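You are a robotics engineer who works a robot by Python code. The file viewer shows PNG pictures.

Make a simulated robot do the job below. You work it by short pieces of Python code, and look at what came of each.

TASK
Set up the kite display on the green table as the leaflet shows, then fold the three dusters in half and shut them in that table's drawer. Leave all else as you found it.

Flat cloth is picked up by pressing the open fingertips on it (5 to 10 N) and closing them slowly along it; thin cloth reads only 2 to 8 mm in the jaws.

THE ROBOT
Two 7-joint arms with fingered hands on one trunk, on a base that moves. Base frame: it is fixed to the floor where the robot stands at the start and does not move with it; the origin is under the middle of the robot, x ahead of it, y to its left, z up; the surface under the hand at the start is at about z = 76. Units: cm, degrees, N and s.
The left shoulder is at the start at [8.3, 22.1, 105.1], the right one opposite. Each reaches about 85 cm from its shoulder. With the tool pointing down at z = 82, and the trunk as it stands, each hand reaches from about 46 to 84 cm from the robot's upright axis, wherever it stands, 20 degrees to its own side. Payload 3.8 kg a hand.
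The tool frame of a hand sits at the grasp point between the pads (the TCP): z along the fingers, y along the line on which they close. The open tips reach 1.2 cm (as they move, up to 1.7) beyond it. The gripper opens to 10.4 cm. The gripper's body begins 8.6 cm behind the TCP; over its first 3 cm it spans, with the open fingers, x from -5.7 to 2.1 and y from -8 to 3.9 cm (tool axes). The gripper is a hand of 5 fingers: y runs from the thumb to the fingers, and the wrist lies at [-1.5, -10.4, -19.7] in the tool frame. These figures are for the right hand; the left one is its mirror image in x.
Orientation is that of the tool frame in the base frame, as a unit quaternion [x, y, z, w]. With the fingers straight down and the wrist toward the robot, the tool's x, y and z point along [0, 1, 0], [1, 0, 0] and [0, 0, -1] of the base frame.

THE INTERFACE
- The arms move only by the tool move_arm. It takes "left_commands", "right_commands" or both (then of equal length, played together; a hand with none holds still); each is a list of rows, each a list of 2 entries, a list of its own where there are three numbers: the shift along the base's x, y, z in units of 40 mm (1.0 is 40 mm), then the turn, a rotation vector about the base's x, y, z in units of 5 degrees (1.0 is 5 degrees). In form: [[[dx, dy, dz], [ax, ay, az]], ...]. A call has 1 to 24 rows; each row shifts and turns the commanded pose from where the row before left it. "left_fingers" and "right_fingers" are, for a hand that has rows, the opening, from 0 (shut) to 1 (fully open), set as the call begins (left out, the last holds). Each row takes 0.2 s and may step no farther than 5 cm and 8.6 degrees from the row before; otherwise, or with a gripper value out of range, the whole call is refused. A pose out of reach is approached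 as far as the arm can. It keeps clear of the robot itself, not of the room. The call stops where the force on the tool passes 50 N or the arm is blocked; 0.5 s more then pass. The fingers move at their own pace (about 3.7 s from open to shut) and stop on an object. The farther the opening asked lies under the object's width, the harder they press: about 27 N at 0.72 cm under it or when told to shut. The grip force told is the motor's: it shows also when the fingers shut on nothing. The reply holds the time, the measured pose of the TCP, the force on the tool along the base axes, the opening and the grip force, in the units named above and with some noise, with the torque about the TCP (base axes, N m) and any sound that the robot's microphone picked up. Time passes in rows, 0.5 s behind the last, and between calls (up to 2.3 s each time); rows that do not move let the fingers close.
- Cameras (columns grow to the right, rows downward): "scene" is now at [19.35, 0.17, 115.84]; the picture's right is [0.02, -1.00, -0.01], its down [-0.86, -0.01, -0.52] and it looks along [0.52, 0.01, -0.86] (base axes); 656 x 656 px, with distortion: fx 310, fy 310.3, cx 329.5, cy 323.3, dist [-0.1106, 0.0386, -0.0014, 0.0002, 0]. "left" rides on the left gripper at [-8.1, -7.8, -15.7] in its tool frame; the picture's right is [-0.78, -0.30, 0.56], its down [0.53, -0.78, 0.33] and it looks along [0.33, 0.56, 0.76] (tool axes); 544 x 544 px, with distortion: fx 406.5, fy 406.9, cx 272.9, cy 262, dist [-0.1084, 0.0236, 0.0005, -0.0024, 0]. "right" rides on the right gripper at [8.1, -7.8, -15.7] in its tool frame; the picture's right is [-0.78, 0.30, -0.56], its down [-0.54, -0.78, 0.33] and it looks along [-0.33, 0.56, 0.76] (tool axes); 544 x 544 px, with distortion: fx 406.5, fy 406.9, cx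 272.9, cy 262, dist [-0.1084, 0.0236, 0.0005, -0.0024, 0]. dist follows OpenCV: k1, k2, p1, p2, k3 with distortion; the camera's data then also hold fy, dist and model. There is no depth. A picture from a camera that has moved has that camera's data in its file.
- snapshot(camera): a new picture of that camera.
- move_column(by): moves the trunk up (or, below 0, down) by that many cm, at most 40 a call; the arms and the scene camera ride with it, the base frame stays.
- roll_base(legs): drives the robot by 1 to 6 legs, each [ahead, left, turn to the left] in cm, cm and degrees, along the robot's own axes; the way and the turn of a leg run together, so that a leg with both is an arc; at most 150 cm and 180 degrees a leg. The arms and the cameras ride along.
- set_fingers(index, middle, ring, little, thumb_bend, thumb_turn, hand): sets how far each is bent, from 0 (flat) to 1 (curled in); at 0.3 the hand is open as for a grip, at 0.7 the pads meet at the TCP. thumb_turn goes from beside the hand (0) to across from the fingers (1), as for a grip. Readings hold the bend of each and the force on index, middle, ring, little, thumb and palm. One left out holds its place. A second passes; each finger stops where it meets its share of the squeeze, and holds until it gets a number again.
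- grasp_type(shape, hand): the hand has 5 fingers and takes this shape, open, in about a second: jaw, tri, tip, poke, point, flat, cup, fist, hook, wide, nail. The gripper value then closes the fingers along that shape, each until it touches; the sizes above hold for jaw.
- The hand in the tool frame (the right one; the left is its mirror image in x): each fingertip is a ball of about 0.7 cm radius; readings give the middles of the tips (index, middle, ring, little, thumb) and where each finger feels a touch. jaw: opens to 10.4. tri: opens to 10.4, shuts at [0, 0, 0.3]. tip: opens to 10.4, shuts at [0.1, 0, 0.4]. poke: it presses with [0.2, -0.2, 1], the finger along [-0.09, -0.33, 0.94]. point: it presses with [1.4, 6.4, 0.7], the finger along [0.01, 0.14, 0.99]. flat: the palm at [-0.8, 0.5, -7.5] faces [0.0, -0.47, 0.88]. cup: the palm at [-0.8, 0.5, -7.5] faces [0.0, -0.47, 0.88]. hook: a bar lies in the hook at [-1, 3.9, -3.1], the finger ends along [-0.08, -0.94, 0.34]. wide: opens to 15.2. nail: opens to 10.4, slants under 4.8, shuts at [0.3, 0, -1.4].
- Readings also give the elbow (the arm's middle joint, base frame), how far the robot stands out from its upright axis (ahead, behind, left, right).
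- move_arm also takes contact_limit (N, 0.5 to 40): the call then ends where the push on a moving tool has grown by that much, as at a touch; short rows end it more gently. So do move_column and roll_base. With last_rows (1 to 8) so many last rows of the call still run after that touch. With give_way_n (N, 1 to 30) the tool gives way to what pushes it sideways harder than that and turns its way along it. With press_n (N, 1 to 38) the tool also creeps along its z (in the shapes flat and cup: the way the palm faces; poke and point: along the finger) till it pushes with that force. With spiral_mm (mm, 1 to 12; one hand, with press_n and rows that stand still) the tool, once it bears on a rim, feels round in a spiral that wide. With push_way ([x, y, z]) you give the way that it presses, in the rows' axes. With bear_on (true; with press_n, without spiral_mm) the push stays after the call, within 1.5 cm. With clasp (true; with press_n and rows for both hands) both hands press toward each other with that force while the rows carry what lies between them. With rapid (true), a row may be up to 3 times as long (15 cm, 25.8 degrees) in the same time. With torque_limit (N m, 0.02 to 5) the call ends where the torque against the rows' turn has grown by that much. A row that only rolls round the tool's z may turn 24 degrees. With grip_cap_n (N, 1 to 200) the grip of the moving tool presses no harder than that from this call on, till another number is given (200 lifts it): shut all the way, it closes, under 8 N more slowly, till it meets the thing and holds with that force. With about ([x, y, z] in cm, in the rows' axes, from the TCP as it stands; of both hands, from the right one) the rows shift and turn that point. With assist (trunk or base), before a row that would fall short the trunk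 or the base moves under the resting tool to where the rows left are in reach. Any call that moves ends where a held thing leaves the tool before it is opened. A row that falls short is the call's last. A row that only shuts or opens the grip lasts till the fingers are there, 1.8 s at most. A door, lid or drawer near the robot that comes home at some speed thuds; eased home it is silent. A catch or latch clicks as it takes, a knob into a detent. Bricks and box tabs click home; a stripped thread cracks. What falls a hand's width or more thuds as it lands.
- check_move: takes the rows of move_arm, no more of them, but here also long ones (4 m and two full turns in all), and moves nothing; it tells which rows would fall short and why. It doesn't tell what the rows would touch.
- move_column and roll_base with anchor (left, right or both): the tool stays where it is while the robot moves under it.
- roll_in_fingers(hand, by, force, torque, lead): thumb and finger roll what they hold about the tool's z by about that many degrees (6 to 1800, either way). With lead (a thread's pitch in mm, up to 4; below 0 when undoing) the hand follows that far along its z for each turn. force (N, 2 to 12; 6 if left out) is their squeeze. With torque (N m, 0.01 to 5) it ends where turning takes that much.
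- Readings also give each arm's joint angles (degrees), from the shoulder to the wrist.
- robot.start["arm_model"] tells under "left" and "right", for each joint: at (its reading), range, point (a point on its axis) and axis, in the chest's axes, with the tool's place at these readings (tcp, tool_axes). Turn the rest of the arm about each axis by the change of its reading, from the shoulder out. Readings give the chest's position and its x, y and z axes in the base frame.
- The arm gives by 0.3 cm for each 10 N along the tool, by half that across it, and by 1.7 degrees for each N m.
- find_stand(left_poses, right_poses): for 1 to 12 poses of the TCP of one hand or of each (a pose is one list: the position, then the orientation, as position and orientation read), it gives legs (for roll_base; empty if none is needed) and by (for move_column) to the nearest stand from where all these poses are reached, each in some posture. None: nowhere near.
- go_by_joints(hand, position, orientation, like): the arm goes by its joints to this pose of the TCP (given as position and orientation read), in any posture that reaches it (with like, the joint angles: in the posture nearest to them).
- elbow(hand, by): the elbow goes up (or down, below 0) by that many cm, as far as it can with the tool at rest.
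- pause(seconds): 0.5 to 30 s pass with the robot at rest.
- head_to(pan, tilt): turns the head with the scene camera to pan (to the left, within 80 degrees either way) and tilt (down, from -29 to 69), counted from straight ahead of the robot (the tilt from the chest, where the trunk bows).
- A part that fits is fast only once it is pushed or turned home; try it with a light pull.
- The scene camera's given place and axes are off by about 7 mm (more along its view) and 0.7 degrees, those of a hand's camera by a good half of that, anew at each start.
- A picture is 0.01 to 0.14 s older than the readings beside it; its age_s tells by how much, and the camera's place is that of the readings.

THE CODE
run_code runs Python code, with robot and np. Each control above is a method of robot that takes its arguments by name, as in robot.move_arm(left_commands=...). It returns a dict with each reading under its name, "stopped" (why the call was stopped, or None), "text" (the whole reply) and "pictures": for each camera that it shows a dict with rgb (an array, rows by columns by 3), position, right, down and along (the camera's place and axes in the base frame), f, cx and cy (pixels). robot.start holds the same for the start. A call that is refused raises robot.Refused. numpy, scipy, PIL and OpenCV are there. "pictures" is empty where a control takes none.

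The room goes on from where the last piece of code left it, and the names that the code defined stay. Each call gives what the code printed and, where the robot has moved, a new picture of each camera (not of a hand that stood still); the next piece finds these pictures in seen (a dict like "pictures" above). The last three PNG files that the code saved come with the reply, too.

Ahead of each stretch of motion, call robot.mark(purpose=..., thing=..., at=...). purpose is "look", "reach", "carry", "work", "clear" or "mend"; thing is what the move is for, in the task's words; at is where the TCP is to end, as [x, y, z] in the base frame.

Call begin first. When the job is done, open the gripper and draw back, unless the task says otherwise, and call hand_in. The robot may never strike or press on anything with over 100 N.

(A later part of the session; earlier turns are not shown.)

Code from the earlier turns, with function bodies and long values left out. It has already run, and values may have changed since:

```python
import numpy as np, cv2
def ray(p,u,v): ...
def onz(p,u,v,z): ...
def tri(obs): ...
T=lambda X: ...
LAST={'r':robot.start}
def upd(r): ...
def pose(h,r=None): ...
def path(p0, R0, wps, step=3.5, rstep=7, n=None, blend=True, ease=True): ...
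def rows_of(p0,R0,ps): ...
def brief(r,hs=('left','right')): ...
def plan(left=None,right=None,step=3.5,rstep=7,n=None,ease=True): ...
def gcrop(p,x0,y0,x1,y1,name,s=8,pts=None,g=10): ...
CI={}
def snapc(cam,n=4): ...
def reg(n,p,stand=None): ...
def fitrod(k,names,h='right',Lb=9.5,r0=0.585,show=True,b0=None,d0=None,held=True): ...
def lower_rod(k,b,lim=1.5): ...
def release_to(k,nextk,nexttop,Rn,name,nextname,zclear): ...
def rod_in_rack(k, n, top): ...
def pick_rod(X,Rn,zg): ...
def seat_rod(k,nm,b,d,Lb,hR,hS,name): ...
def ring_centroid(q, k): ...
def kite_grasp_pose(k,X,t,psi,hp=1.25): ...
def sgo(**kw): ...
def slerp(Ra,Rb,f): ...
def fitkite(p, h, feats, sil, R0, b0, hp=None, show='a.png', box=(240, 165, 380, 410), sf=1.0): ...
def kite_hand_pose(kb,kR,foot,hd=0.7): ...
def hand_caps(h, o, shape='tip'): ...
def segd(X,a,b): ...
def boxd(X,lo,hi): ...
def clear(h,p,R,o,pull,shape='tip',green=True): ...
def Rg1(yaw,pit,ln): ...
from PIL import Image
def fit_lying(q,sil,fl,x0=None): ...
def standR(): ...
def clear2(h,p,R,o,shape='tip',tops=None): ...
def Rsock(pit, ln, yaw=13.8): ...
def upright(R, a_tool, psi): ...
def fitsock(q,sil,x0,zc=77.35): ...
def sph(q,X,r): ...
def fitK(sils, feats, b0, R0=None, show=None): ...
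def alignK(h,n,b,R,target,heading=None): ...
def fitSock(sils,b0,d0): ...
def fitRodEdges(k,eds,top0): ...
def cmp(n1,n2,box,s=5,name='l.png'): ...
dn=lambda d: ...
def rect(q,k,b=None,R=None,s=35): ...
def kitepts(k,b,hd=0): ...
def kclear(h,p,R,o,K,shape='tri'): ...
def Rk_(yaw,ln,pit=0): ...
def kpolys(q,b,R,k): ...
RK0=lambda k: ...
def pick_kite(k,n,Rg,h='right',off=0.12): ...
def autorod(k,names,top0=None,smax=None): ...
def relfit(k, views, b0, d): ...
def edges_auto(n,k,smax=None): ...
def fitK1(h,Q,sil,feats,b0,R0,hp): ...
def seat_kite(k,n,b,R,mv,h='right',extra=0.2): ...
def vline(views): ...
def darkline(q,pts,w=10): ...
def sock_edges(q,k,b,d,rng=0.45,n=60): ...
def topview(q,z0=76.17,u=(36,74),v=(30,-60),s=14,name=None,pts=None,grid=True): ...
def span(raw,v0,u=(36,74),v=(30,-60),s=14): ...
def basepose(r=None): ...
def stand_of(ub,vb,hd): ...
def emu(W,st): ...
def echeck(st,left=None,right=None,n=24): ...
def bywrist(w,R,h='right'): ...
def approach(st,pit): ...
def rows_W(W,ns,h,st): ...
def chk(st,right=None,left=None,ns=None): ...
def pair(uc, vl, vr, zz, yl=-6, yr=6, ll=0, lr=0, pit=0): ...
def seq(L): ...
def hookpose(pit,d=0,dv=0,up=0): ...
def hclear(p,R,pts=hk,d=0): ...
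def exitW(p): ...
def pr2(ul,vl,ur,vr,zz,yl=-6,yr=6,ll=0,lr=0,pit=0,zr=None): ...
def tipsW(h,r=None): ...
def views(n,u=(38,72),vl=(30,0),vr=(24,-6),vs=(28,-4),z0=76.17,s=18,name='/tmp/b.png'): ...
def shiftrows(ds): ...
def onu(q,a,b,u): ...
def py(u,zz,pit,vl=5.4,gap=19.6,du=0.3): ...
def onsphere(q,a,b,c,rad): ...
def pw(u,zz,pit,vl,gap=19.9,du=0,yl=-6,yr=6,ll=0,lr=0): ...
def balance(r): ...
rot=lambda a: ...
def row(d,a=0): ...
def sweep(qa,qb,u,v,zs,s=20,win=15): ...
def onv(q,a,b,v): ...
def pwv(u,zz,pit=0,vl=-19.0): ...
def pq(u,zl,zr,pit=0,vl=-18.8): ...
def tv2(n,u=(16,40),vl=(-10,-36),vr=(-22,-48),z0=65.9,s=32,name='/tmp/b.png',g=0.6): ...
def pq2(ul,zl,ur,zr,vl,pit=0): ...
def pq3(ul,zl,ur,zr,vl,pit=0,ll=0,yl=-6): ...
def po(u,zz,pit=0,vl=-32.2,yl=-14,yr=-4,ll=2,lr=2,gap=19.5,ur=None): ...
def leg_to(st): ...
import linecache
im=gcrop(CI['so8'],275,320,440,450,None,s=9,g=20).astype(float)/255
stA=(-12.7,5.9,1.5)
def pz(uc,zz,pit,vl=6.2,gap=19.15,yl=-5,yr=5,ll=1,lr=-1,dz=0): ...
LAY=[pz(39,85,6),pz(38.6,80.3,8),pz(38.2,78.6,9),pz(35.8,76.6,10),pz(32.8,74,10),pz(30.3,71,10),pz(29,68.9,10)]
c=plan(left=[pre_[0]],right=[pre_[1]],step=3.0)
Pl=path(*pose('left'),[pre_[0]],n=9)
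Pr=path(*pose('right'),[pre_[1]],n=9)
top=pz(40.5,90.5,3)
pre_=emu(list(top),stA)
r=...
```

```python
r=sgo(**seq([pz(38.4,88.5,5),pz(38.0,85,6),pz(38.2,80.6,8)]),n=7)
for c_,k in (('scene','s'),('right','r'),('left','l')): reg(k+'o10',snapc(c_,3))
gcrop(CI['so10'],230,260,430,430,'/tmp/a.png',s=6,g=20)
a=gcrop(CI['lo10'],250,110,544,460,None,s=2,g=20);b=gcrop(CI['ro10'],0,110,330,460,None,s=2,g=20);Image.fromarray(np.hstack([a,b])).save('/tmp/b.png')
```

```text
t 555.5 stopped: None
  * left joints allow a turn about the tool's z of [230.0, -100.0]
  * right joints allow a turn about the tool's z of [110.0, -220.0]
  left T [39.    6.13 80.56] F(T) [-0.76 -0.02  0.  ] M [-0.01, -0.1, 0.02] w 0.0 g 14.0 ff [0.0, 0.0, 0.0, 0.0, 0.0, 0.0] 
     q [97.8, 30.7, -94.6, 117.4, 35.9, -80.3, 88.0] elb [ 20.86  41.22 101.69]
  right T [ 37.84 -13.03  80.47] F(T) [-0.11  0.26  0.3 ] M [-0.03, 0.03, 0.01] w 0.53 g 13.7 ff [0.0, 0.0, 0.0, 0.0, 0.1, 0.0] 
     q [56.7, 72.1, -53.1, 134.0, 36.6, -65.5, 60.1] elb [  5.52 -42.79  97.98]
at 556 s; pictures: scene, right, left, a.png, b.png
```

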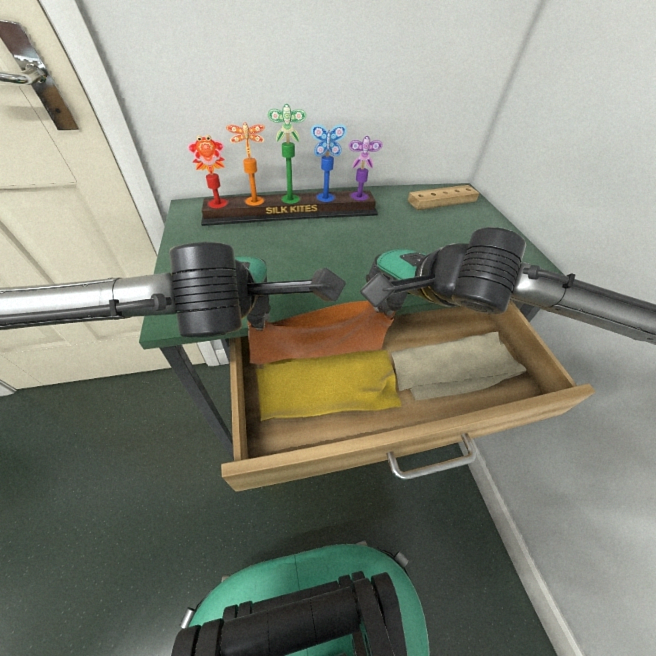

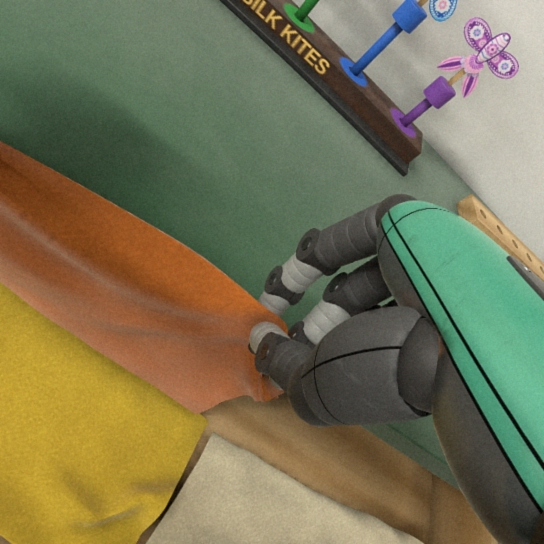

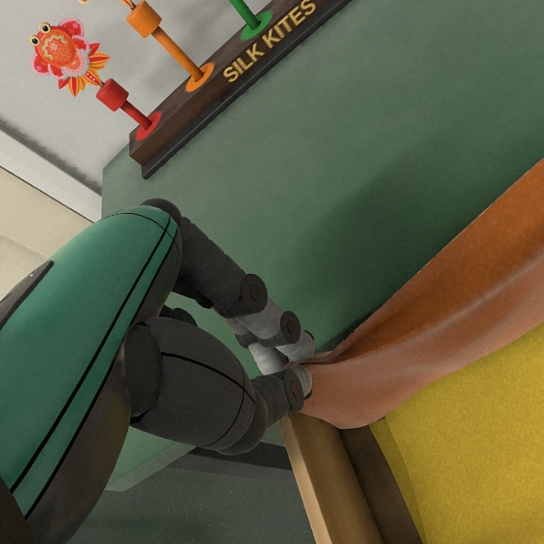

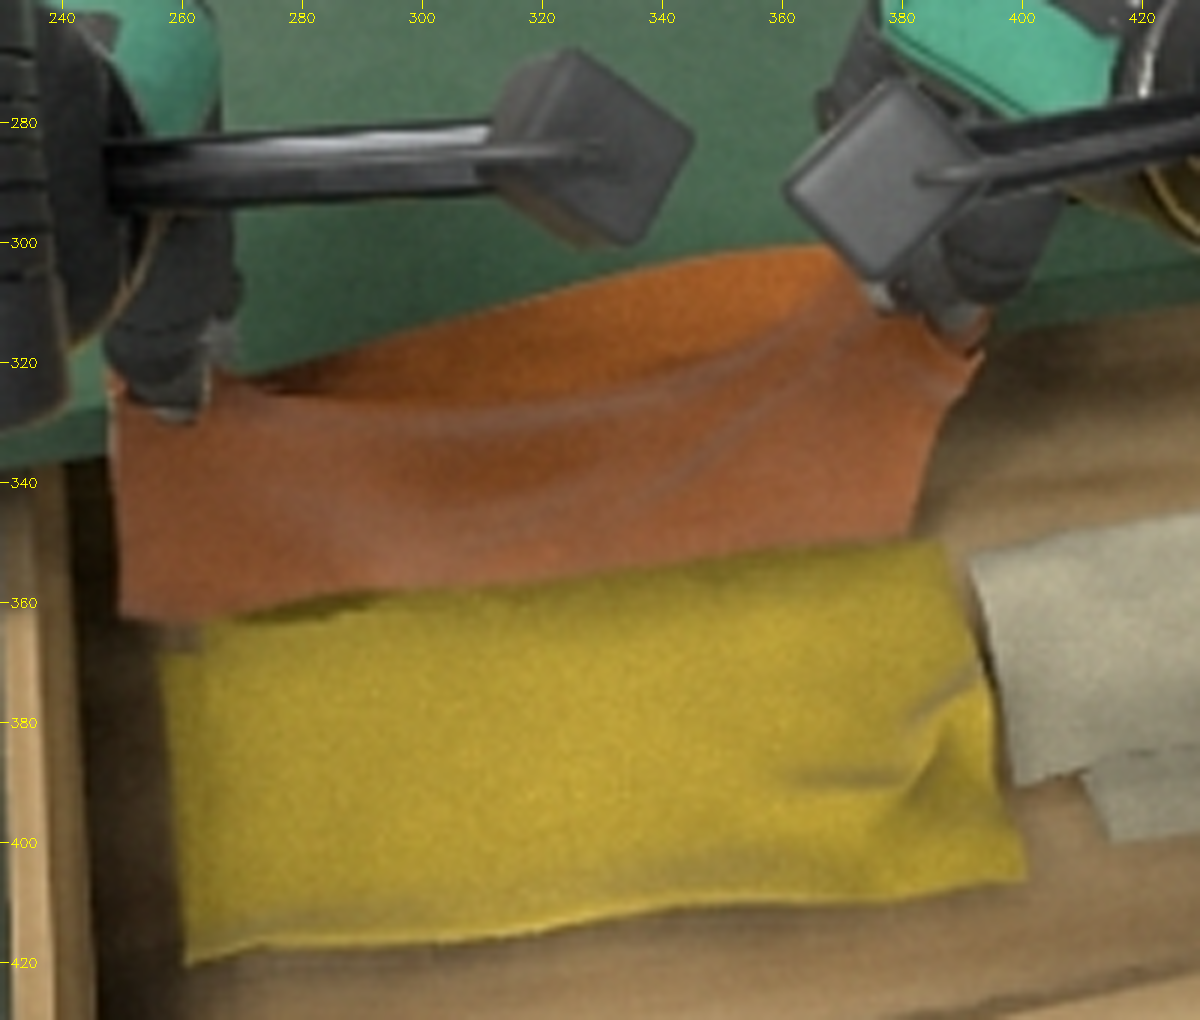

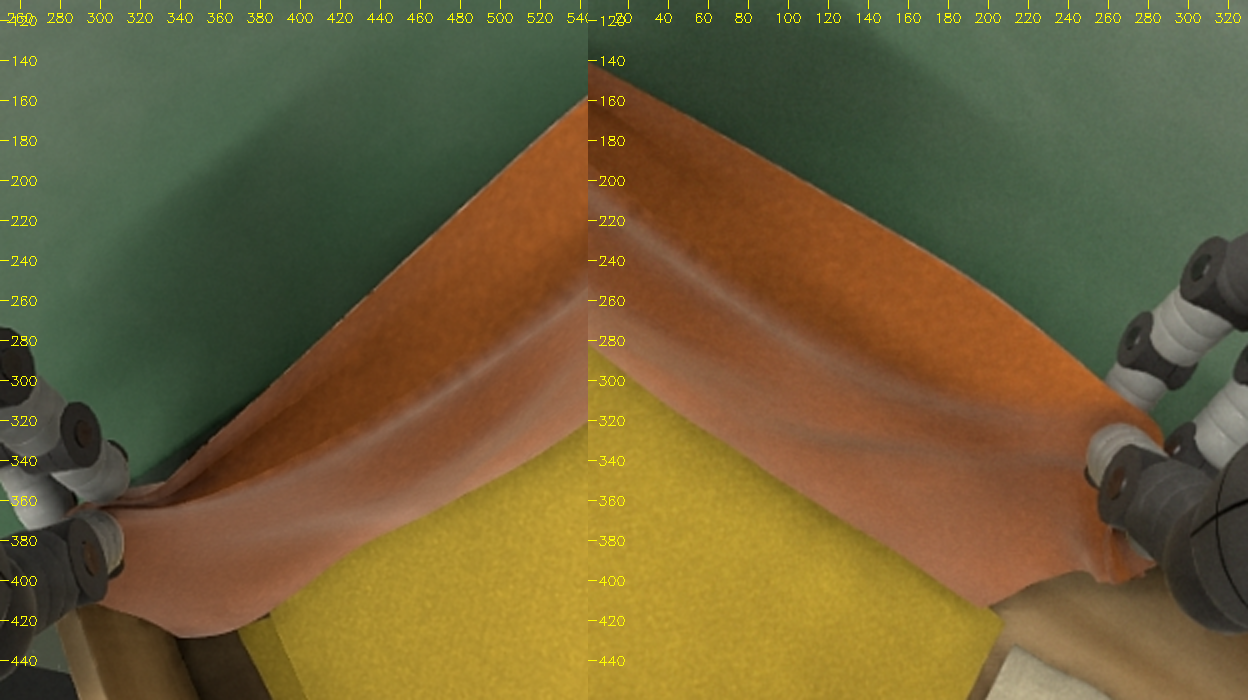

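```python
S,Lc,Rc_=CI['so10'],CI['lo10'],CI['ro10']
X,e=tri([(S,249.8,362),(Lc,343,428)]);print('near left',T(X).round(1),e.round(2))
X,e=tri([(S,381.5,349.5),(Rc_,200,413)]);print('near right',T(X).round(1),e.round(2))
X,e=tri([(S,387,350),(Rc_,206,420)]);print('yellow far right',T(X).round(1),e.round(2))
for z0 in(66.5,67.5,68.5,69.5):
    print(z0,'S',[T(onz(S,*p_,z0)).round(1)[:2].tolist() for p_ in[(290,358.5),(320,356),(350,352.5)]],'L',[T(onz(Lc,*p_,z0)).round(1)[:2].tolist() for p_ in[(430,384),(490,353),(540,322)]],'R',[T(onz(Rc_,*p_,z0)).round(1)[:2].tolist() for p_ in[(5,286),(100,352)]])
```

```text
near left [38.4  9.1 69.1] [0. 0.]
near right [ 39.  -16.2  66.5] [0.03 0.03]
yellow far right [ 38.9 -17.2  66.1] [0.16 0.16]
66.5 S [[39.8, 1.9], [39.4, -3.8], [39.3, -9.7]] L [[39.0, 2.8], [38.7, -1.7], [38.8, -5.5]] R [[38.9, -0.0], [38.8, -7.6]]
67.5 S [[39.1, 1.9], [38.8, -3.7], [38.6, -9.5]] L [[38.6, 2.7], [38.4, -1.7], [38.4, -5.3]] R [[38.5, -0.3], [38.4, -7.6]]
68.5 S [[38.4, 2.0], [38.1, -3.5], [38.0, -9.2]] L [[38.3, 2.6], [38.1, -1.7], [38.1, -5.2]] R [[38.1, -0.5], [38.0, -7.5]]
69.5 S [[37.8, 2.0], [37.5, -3.4], [37.3, -9.0]] L [[38.0, 2.4], [37.7, -1.6], [37.8, -5.0]] R [[37.7, -0.7], [37.6, -7.5]]
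at 556 s; pictures: none, as the robot has not moved
```

```python
W=[pz(37.0,78.2,9,vl=6.3),pz(34.2,75.5,10,vl=6.3),pz(31.2,72.4,10,vl=6.3),pz(28.9,69.8,10,vl=6.3)]
r=sgo(**seq(W),n=10)
views('o11',u=(16,48),vl=(14,-14),vr=(6,-22),vs=(14,-22),z0=66.8)
a=gcrop(CI['lo11'],200,100,544,460,None,s=2,g=20);b=gcrop(CI['ro11'],0,100,380,460,None,s=2,g=20);Image.fromarray(np.hstack([a,b])).save('/tmp/a.png')
```

```text
t 558.7 stopped: None
  * left joints allow a turn about the tool's z of [90.0, -70.0]
  * right joints allow a turn about the tool's z of [60.0, -40.0]
  left T [29.53  6.31 69.84] F(T) [-0.96 -0.27  0.3 ] M [0.02, -0.09, 0.03] w 0.0 g 13.6 ff [0.1, 0.0, 0.1, 0.0, 0.0, 0.1] 
     q [85.8, 29.4, -108.9, 125.7, 12.7, -86.4, 103.9] elb [19.48 40.71 95.6 ]
  right T [ 28.46 -12.85  69.9 ] F(T) [-0.17  0.39 -0.1 ] M [-0.02, 0.0, -0.02] w 0.53 g 14.3 ff [0.1, 0.0, 0.1, 0.1, 0.0, 0.1] 
     q [36.2, 78.5, -63.5, 141.8, 1.5, -58.1, 81.9] elb [  0.94 -44.01  97.9 ]
at 559 s; pictures: scene, right, left, b.png, a.png
```

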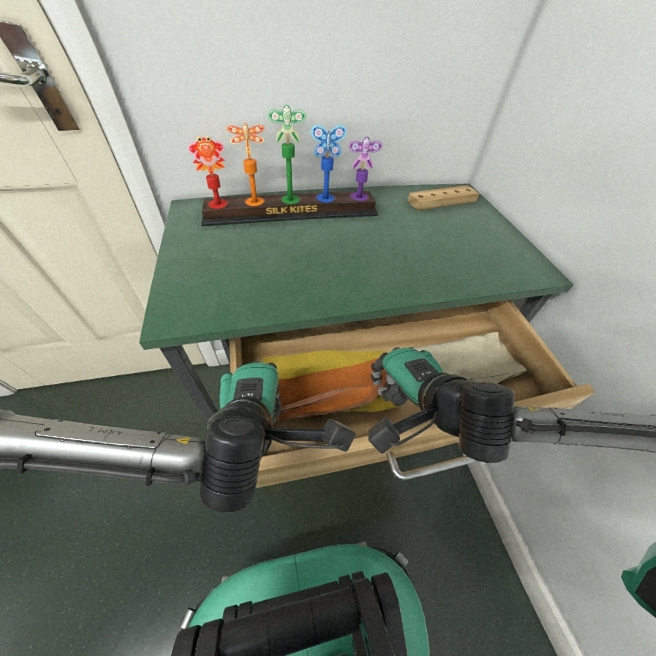

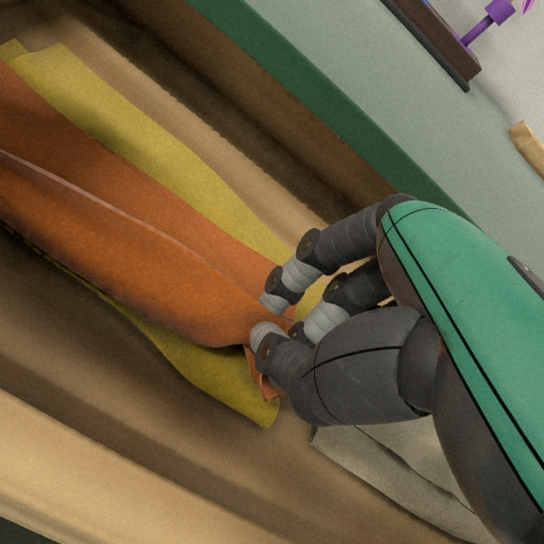

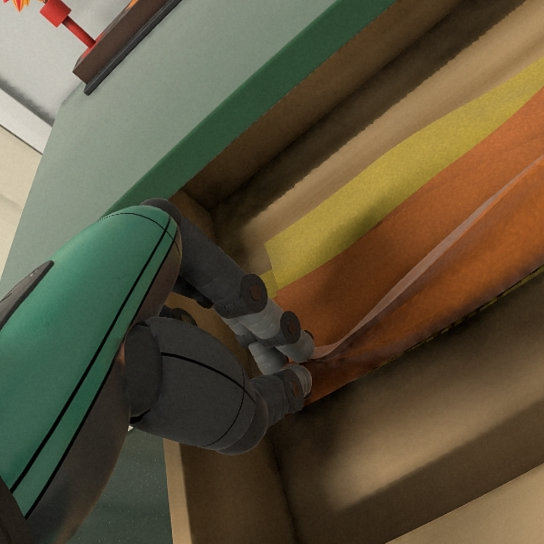

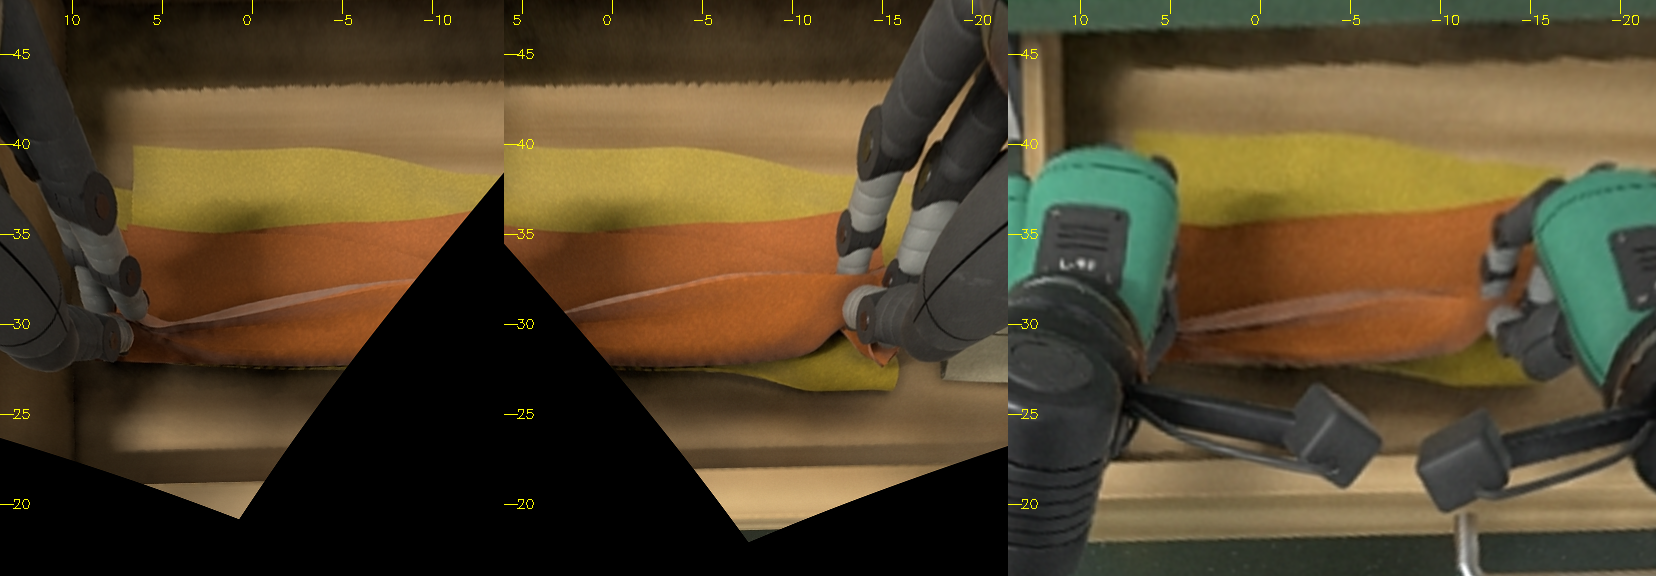

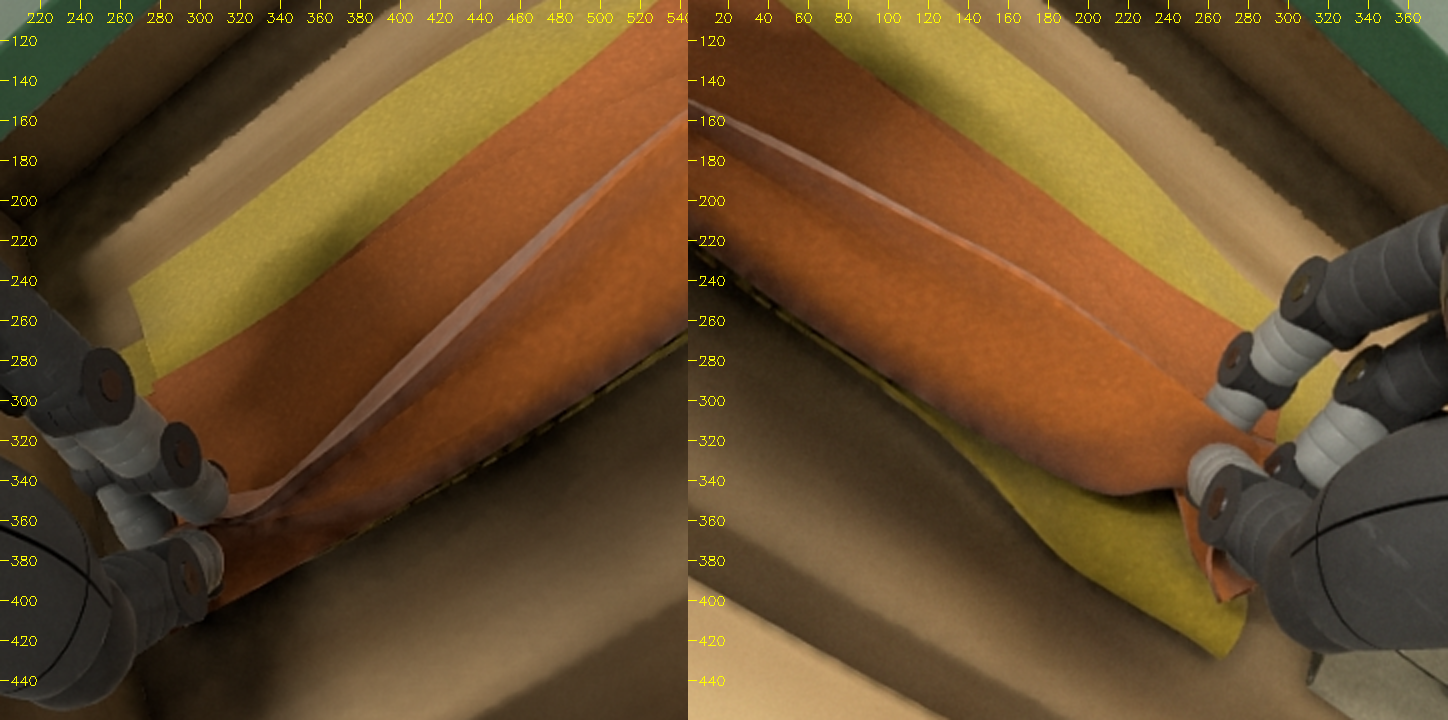

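```python
def intool(h,q,a,b,x):
    p,R=pose(h);o,d=ray(q,a,b);o=R.T@(o-p);d=R.T@d;return (o+d*(x-o[0])/d[0]).round(1)
Rc_=CI['ro11'];Lc=CI['lo11']
for nm,px in dict(ip=(263,357),ipback=(268,377),mp=(318,385),mpback=(315,424),mc=(370,424),cmc=(415,415),wr=(440,470),wr2=(465,520)).items():
    print(nm,[intool('right',Rc_,*px,x).tolist() for x in(-1,0,1)])
for nm,px in dict(ip=(296,389),ipback=(297,410),mpback=(235,454),mc=(180,447),cmc=(130,420)).items():
    print('L',nm,[intool('left',Lc,*px,x).tolist() for x in(1,0,-1)])
for c_,nm in((Lc,'L'),(Rc_,'R')):
    pass
print('panel inner top edge',[T(onz(Rc_,*p_,73.7)).round(1).tolist() for p_ in[(0,390),(130,468),(245,540)]],[T(onz(Lc,*p_,73.7)).round(1).tolist() for p_ in[(400,540),(540,462)]])
for uc,zz,pit in[(26.5,68.6,5),(25.7,68.4,0),(25,68.3,-5),(24.5,68.2,-10)]:
    print(uc,pit,robot.check_move(**plan(**seq([pz(uc,zz,pit,vl=6.3)]),n=4))['text'].split('\nleft fingertips')[0][:300])
print(robot.start['arm_model']['left']['range'])
gcrop(CI['so7'],340,20,520,200,'/tmp/a.png',s=6,g=20)
```

```text
ip [[-1.0, 0.4, 2.5], [0.0, -0.5, 0.6], [1.0, -1.3, -1.4]]
ipback [[-1.0, -0.9, 1.3], [0.0, -1.6, -0.5], [1.0, -2.3, -2.3]]
mp [[-1.0, -1.8, -2.8], [0.0, -2.4, -4.1], [1.0, -3.0, -5.5]]
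mpback [[-1.0, -3.4, -3.2], [0.0, -3.8, -4.5], [1.0, -4.2, -5.8]]
mc [[-1.0, -3.5, -6.0], [0.0, -3.9, -7.0], [1.0, -4.3, -8.0]]
cmc [[-1.0, -3.3, -7.7], [0.0, -3.7, -8.5], [1.0, -4.1, -9.4]]
wr [[-1.0, -4.8, -8.7], [0.0, -5.0, -9.4], [1.0, -5.3, -10.2]]
wr2 [[-1.0, -5.8, -9.5], [0.0, -6.0, -10.2], [1.0, -6.1, -10.8]]
L ip [[1.0, -1.3, 2.2], [0.0, -2.0, 0.2], [-1.0, -2.6, -1.7]]
L ipback [[1.0, -2.5, 1.6], [0.0, -3.0, -0.3], [-1.0, -3.5, -2.2]]
L mpback [[1.0, -4.4, -3.9], [0.0, -4.7, -5.2], [-1.0, -5.0, -6.5]]
L mc [[1.0, -4.1, -6.4], [0.0, -4.5, -7.5], [-1.0, -4.8, -8.5]]
L cmc [[1.0, -3.4, -8.2], [0.0, -3.8, -9.0], [-1.0, -4.2, -9.9]]
panel inner top edge [[20.3, -5.1, 73.7], [20.2, -8.5, 73.7], [20.0, -12.1, 73.7]] [[20.2, 2.9, 73.7], [20.5, -0.7, 73.7]]
26.5 5 every row is in reach
25.7 0 every row is in reach
25 -5 every row is in reach
24.5 -10 every row is in reach
[[-66.0, 170.0], [-23.0, 147.0], [-147.0, 147.0], [2.0, 144.0], [-164.0, 164.0], [-115.0, 115.0], [-172.0, 172.0]]
at 559 s; pictures: scene, a.png
```

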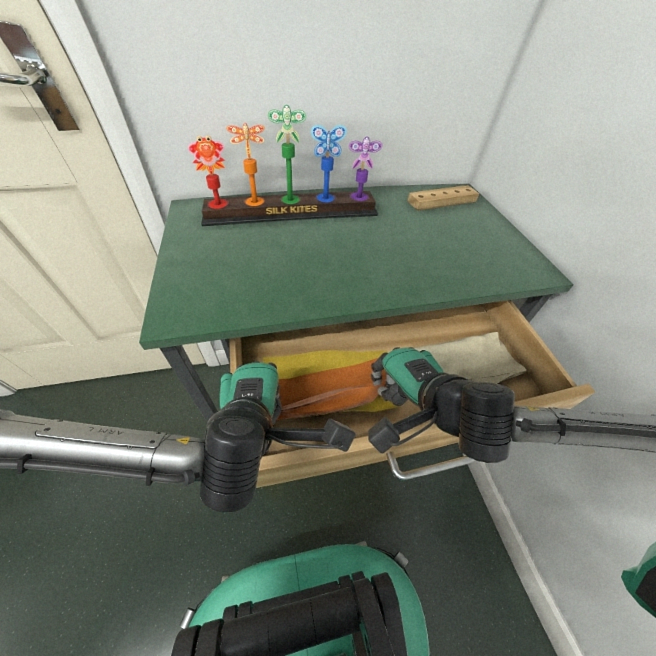

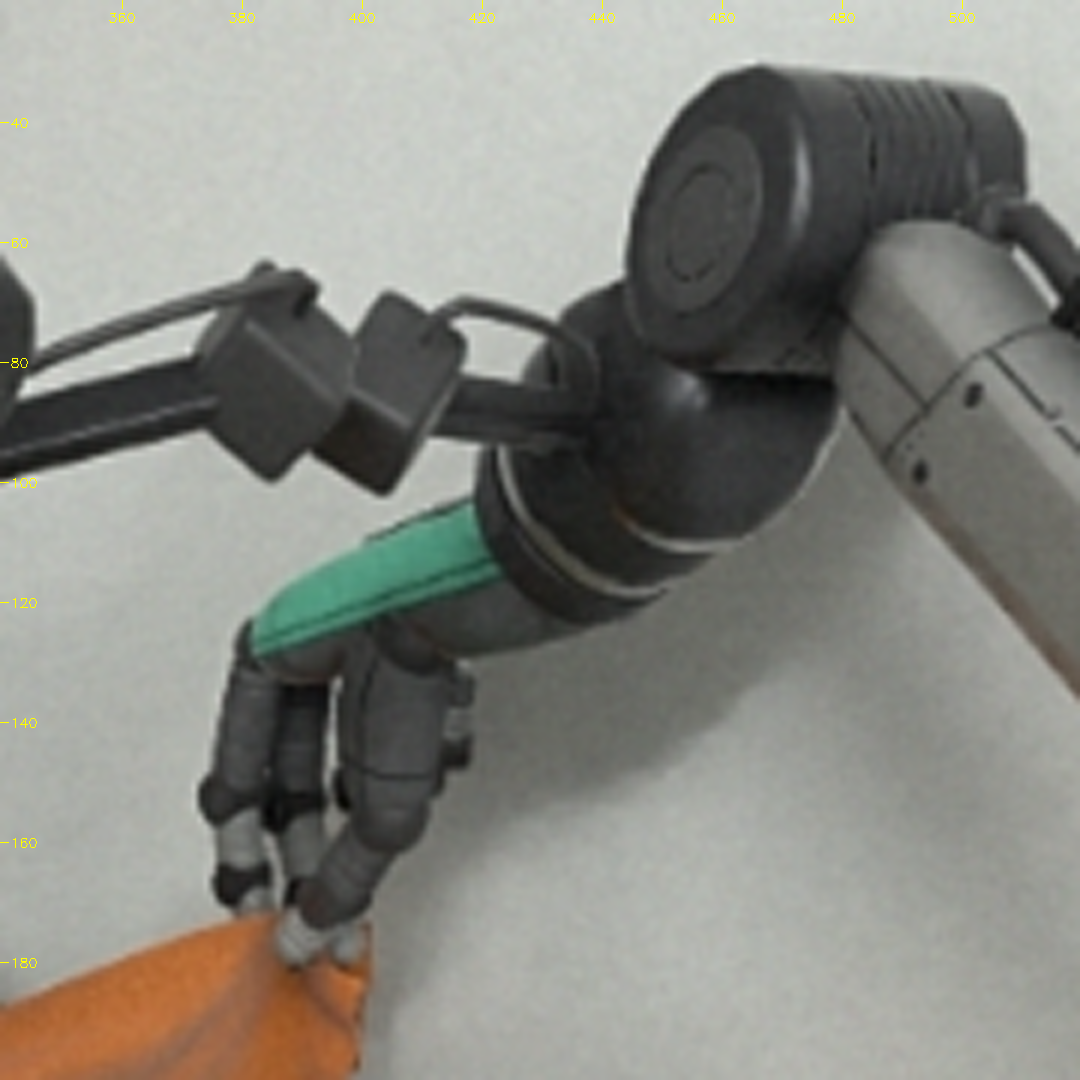

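```python
W=[pz(27.2,69.1,3,vl=5.9),pz(25.6,67.8,-5,vl=5.7)]
robot.mark(purpose='carry',thing='orange duster',at=W[-1][1][0].round(1).tolist())
r=sgo(**seq(W),n=6,ease=False,contact_limit=4)
views('o12',u=(16,48),vl=(14,-14),vr=(6,-22),vs=(14,-22),z0=66.8)
a=gcrop(CI['lo12'],200,100,544,460,None,s=2,g=20);b=gcrop(CI['ro12'],0,100,380,460,None,s=2,g=20);Image.fromarray(np.hstack([a,b])).save('/tmp/a.png')
```

```text
t 560.9 stopped: None
  * left joints allow a turn about the tool's z of [70.0, -80.0]
  * right joints allow a turn about the tool's z of [60.0, -240.0]
  left T [26.32  5.67 67.77] F(T) [-0.11 -0.28  0.3 ] M [0.02, 0.0, 0.01] w 0.0 g 14.5 ff [0.0, 0.1, 0.0, 0.0, 0.0, 0.0] 
     q [84.4, 28.4, -104.7, 122.9, 28.9, -83.3, 99.2] elb [19.51 40.26 95.22]
  right T [ 25.22 -13.44  67.85] F(T) [0.17 0.15 0.  ] M [-0.01, 0.03, 0.0] w 0.53 g 13.7 ff [0.0, 0.0, 0.0, 0.0, 0.1, 0.0] 
     q [39.0, 77.5, -62.8, 140.3, 21.7, -61.9, 71.1] elb [  1.54 -43.82  97.8 ]
at 561 s; pictures: scene, right, left, b.png, a.png
```

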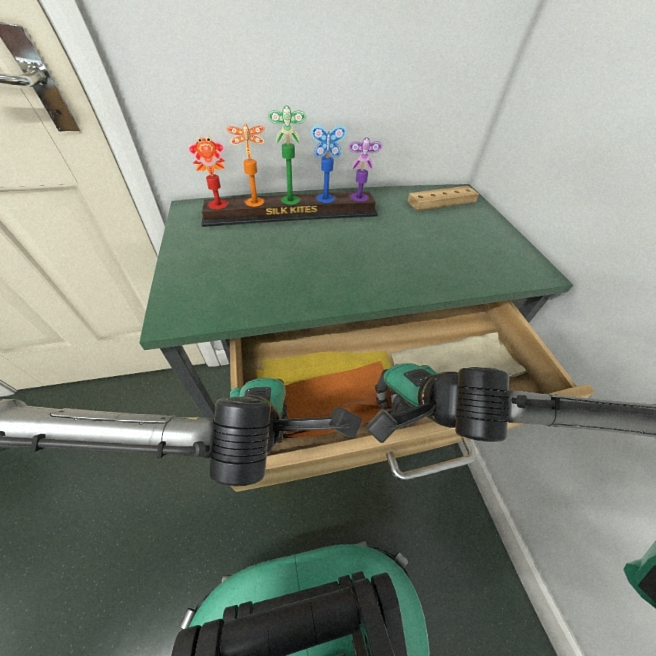

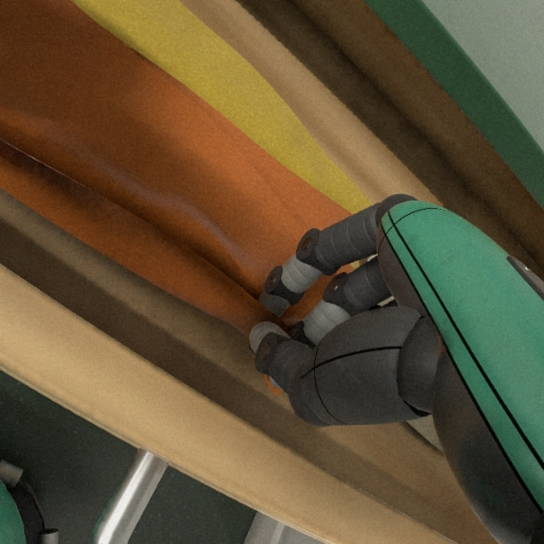

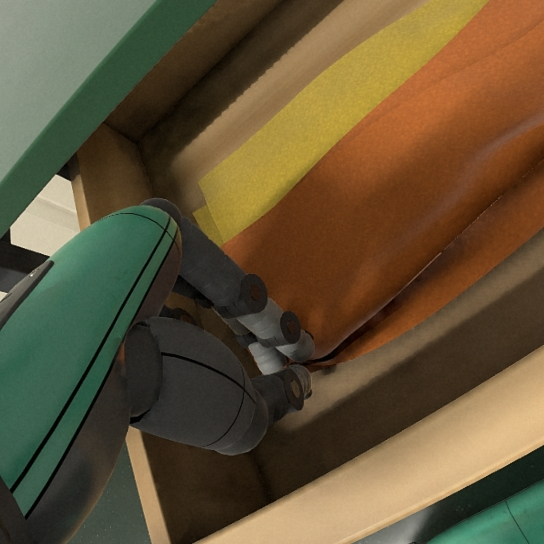

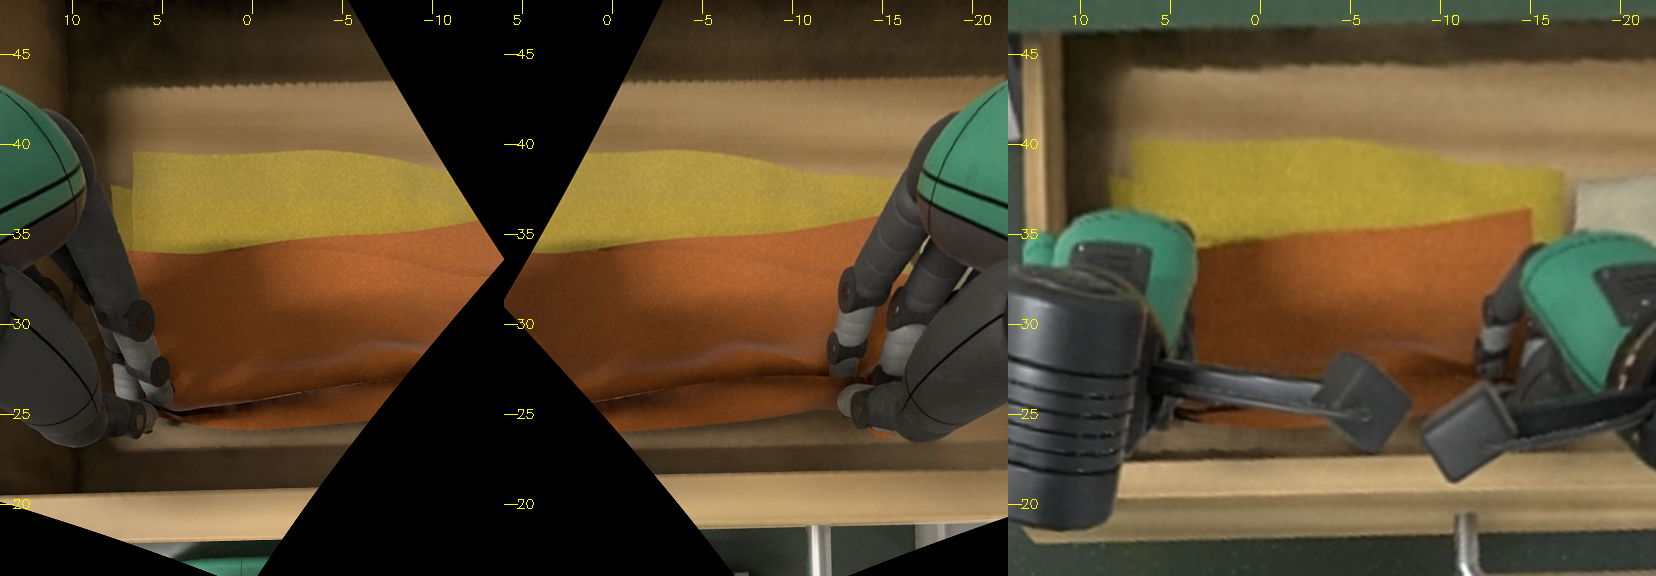

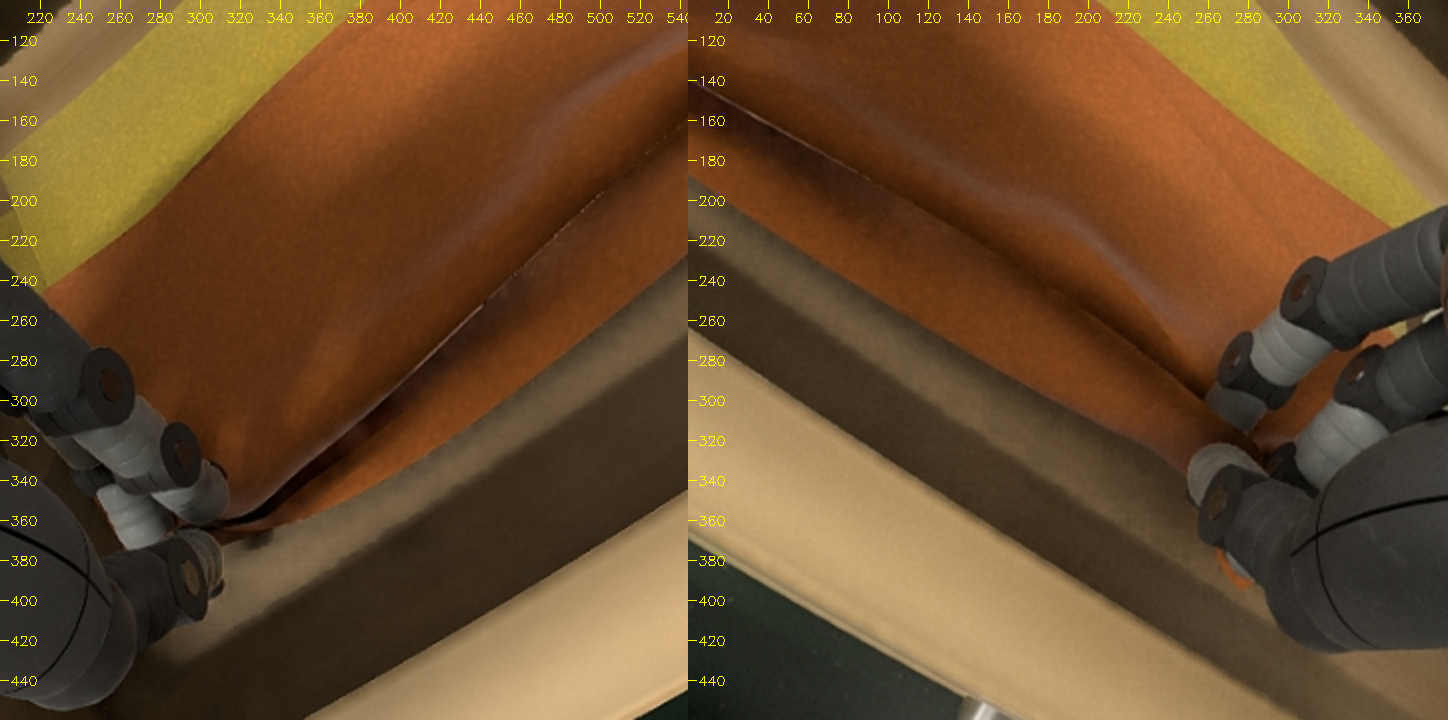

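```python
robot.mark(purpose='clear',thing='orange duster',at=pz(26.8,73,-7,vl=5.6)[1][0].round(1).tolist())
c={}
for i,h in enumerate(('left','right')):
    p,R=pose(h);a=pz(26.0,67.9,-7,vl=5.7)[i];b=pz(26.0,70,-7,vl=5.7)[i];d=pz(26.8,73,-6,vl=5.6)[i]
    P=path(p,R,[a],n=4,ease=False)+path(*a,[b,d],n=5);c[h+'_commands']=rows_of(p,R,P)
t=robot.check_move(**c)['text'];print(t[:200])
if t.startswith('every'):
    r=upd(robot.move_arm(**c,left_fingers=0.22,right_fingers=0.22));brief(r)
    views('o13',u=(16,48),vl=(14,-14),vr=(2,-32),vs=(14,-22),z0=66.5)
    a=gcrop(CI['lo13'],200,100,544,460,None,s=2,g=20);b=gcrop(CI['ro13'],0,100,380,460,None,s=2,g=20);Image.fromarray(np.hstack([a,b])).save('/tmp/a.png')
```

```text
every row is in reach
left fingertips at the last pose, as now bent (base frame): [[23.6, 14.4, 72.8], [23.1, 16.0, 72.7], [22.9, 17.9, 79.6], [22.5, 19.0, 80.0], [22.0, 14.8, 72.9]]
right fingertips 
t 563.1 stopped: None
  * left joints allow a turn about the tool's z of [240.0, -90.0]
  * right joints allow a turn about the tool's z of [50.0, -230.0]
  left T [27.52  5.61 72.97] F(T) [-1.08 -0.01  0.7 ] M [0.05, -0.09, 0.01] w 2.59 g 0.1 ff [0.0, 0.0, 0.1, 0.0, 0.0, 0.0] 
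     q [89.2, 29.5, -98.6, 125.3, 38.5, -86.1, 95.4] elb [20.11 40.68 97.69]
  right T [ 26.37 -13.61  72.89] F(T) [-0.13 -0.06 -0.3 ] M [0.03, -0.01, 0.0] w 2.24 g 0.0 ff [0.1, 0.1, 0.1, 0.0, 0.1, 0.1] 
     q [44.9, 79.9, -57.0, 143.4, 35.6, -66.3, 66.1] elb [  1.83 -44.15  99.6 ]
at 563 s; pictures: scene, right, left, b.png, a.png
```

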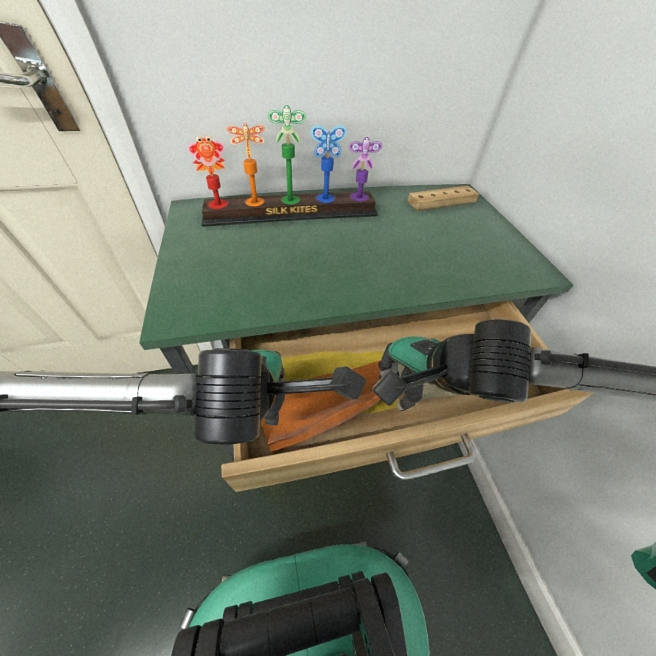

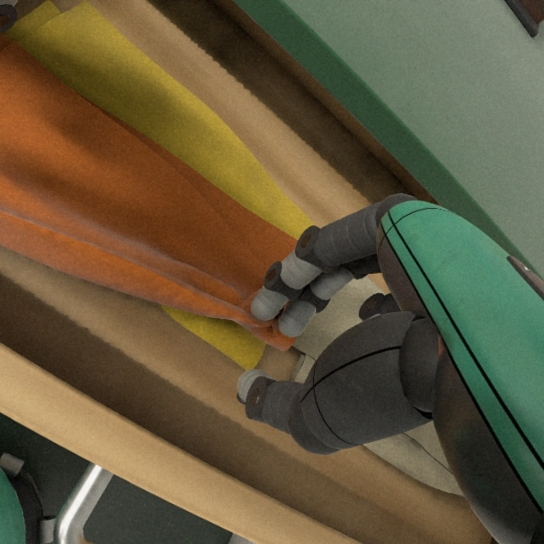

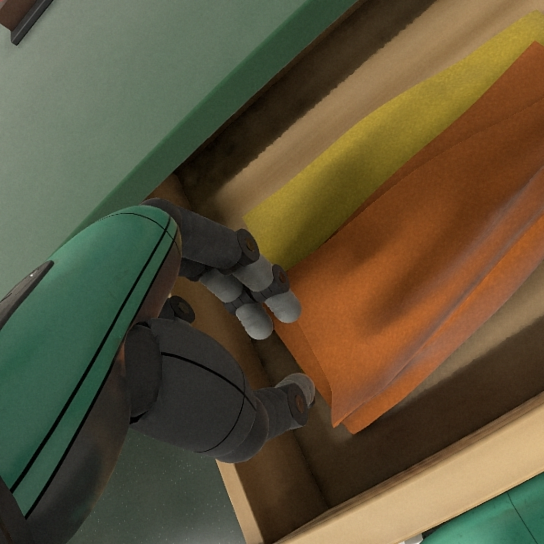

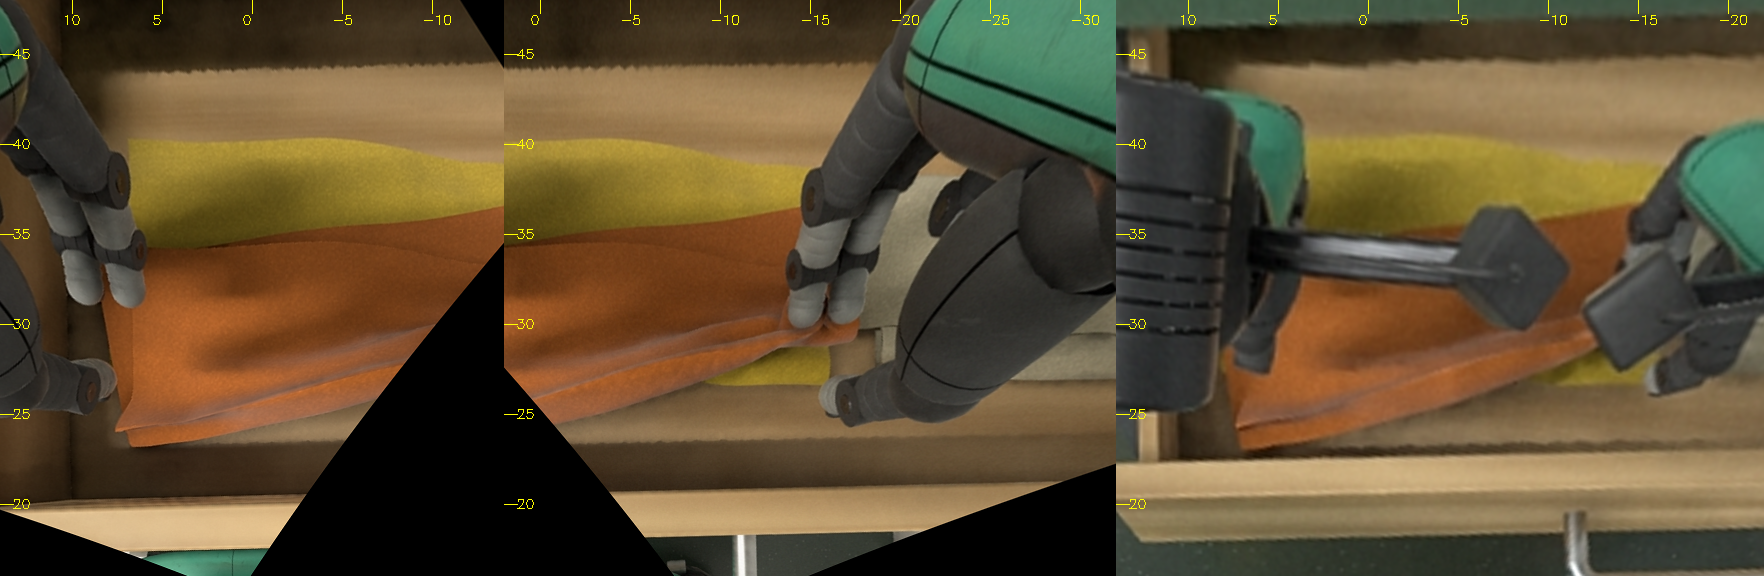

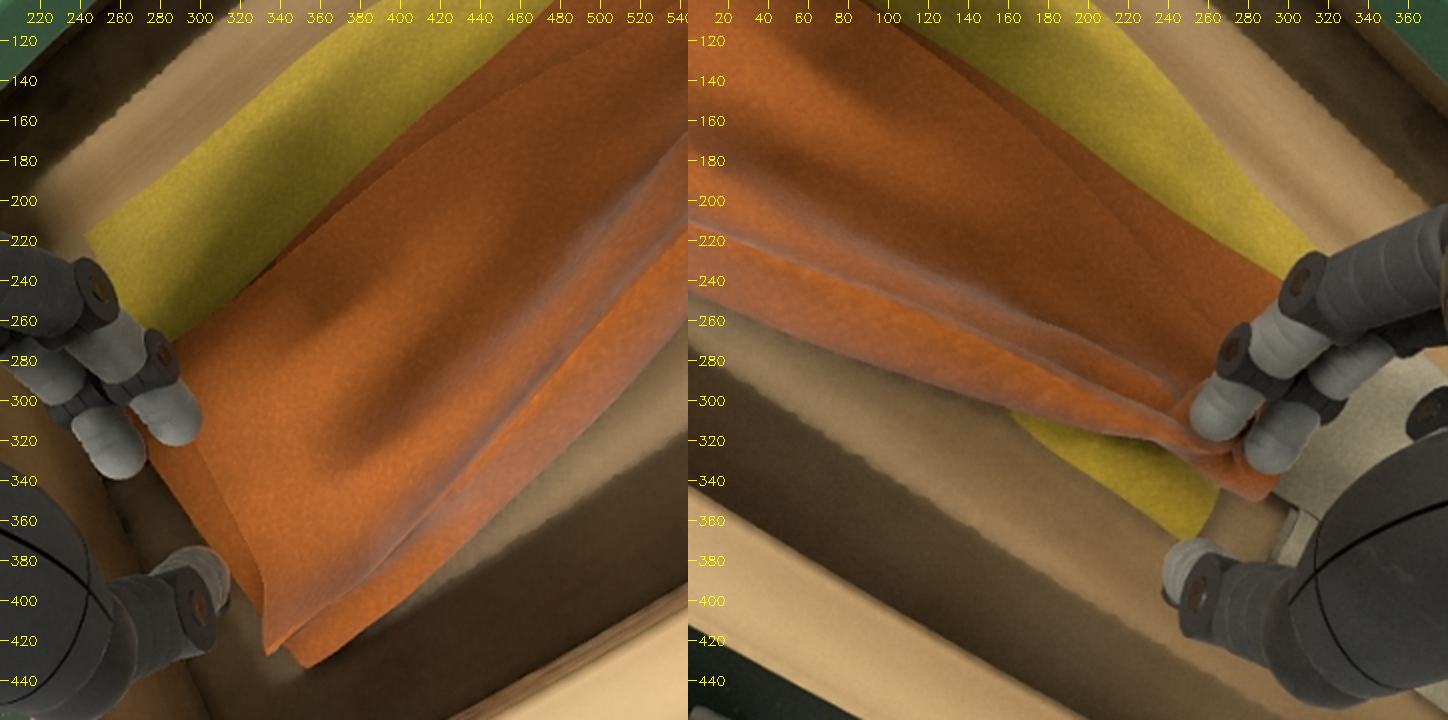

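```python
reg('ro13',snapc('right',8));reg('so13',snapc('scene',8))
im=gcrop(CI['ro13'],200,260,340,390,None,s=8,g=20).astype(float)/255
Image.fromarray((np.clip(im**0.7*1.3-0.1,0,1)*255).astype(np.uint8)).save('/tmp/a.png')
gcrop(CI['so13'],250,330,440,460,'/tmp/c.png',s=7,g=20)
r=LAST['r'];print(r['right_bend'],r['right_fingertips'],T(tipsW('right')).round(1))
S,Lc,Rc_=CI['so13'],CI['lo13'],CI['ro13']
for z0 in(66.5,68,69.5,71): print(z0,'R',[T(onz(Rc_,*p_,z0)).round(1)[:2].tolist() for p_ in[(0,245),(80,279),(160,304),(235,321),(288,350)]],'L',[T(onz(Lc,*p_,z0)).round(1)[:2].tolist() for p_ in[(354,434),(460,346),(543,262)]])
```

```text
[0.61, 0.61, 0.95, 0.96, 0.62, 1.0] [[0.84, 1.8, 0.46], [-0.84, 1.82, 0.4], [-2.51, -0.75, -5.56], [-3.65, -0.77, -6.15], [-0.03, -1.94, 0.26]] [[ 28.  -12.6  72.3]
 [ 28.2 -14.3  72.3]
 [ 26.5 -16.2  78.5]
 [ 26.7 -17.4  79. ]
 [ 24.4 -13.8  72.8]]
66.5 R [[24.4, -0.7], [25.4, -4.8], [26.9, -9.1], [28.8, -13.5], [29.3, -17.6]] L [[23.2, 6.7], [24.4, -0.9], [25.7, -6.8]]
68 R [[24.1, -1.1], [25.0, -4.9], [26.4, -8.9], [28.2, -13.0], [28.7, -16.9]] L [[23.1, 6.1], [24.2, -1.0], [25.5, -6.5]]
69.5 R [[23.8, -1.5], [24.7, -5.0], [26.0, -8.7], [27.6, -12.5], [28.1, -16.1]] L [[23.0, 5.5], [24.0, -1.0], [25.2, -6.2]]
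71 R [[23.6, -1.8], [24.3, -5.1], [25.5, -8.5], [27.0, -12.0], [27.5, -15.3]] L [[22.9, 5.0], [23.8, -1.1], [24.9, -5.8]]
at 563 s; pictures: a.png, c.png
```

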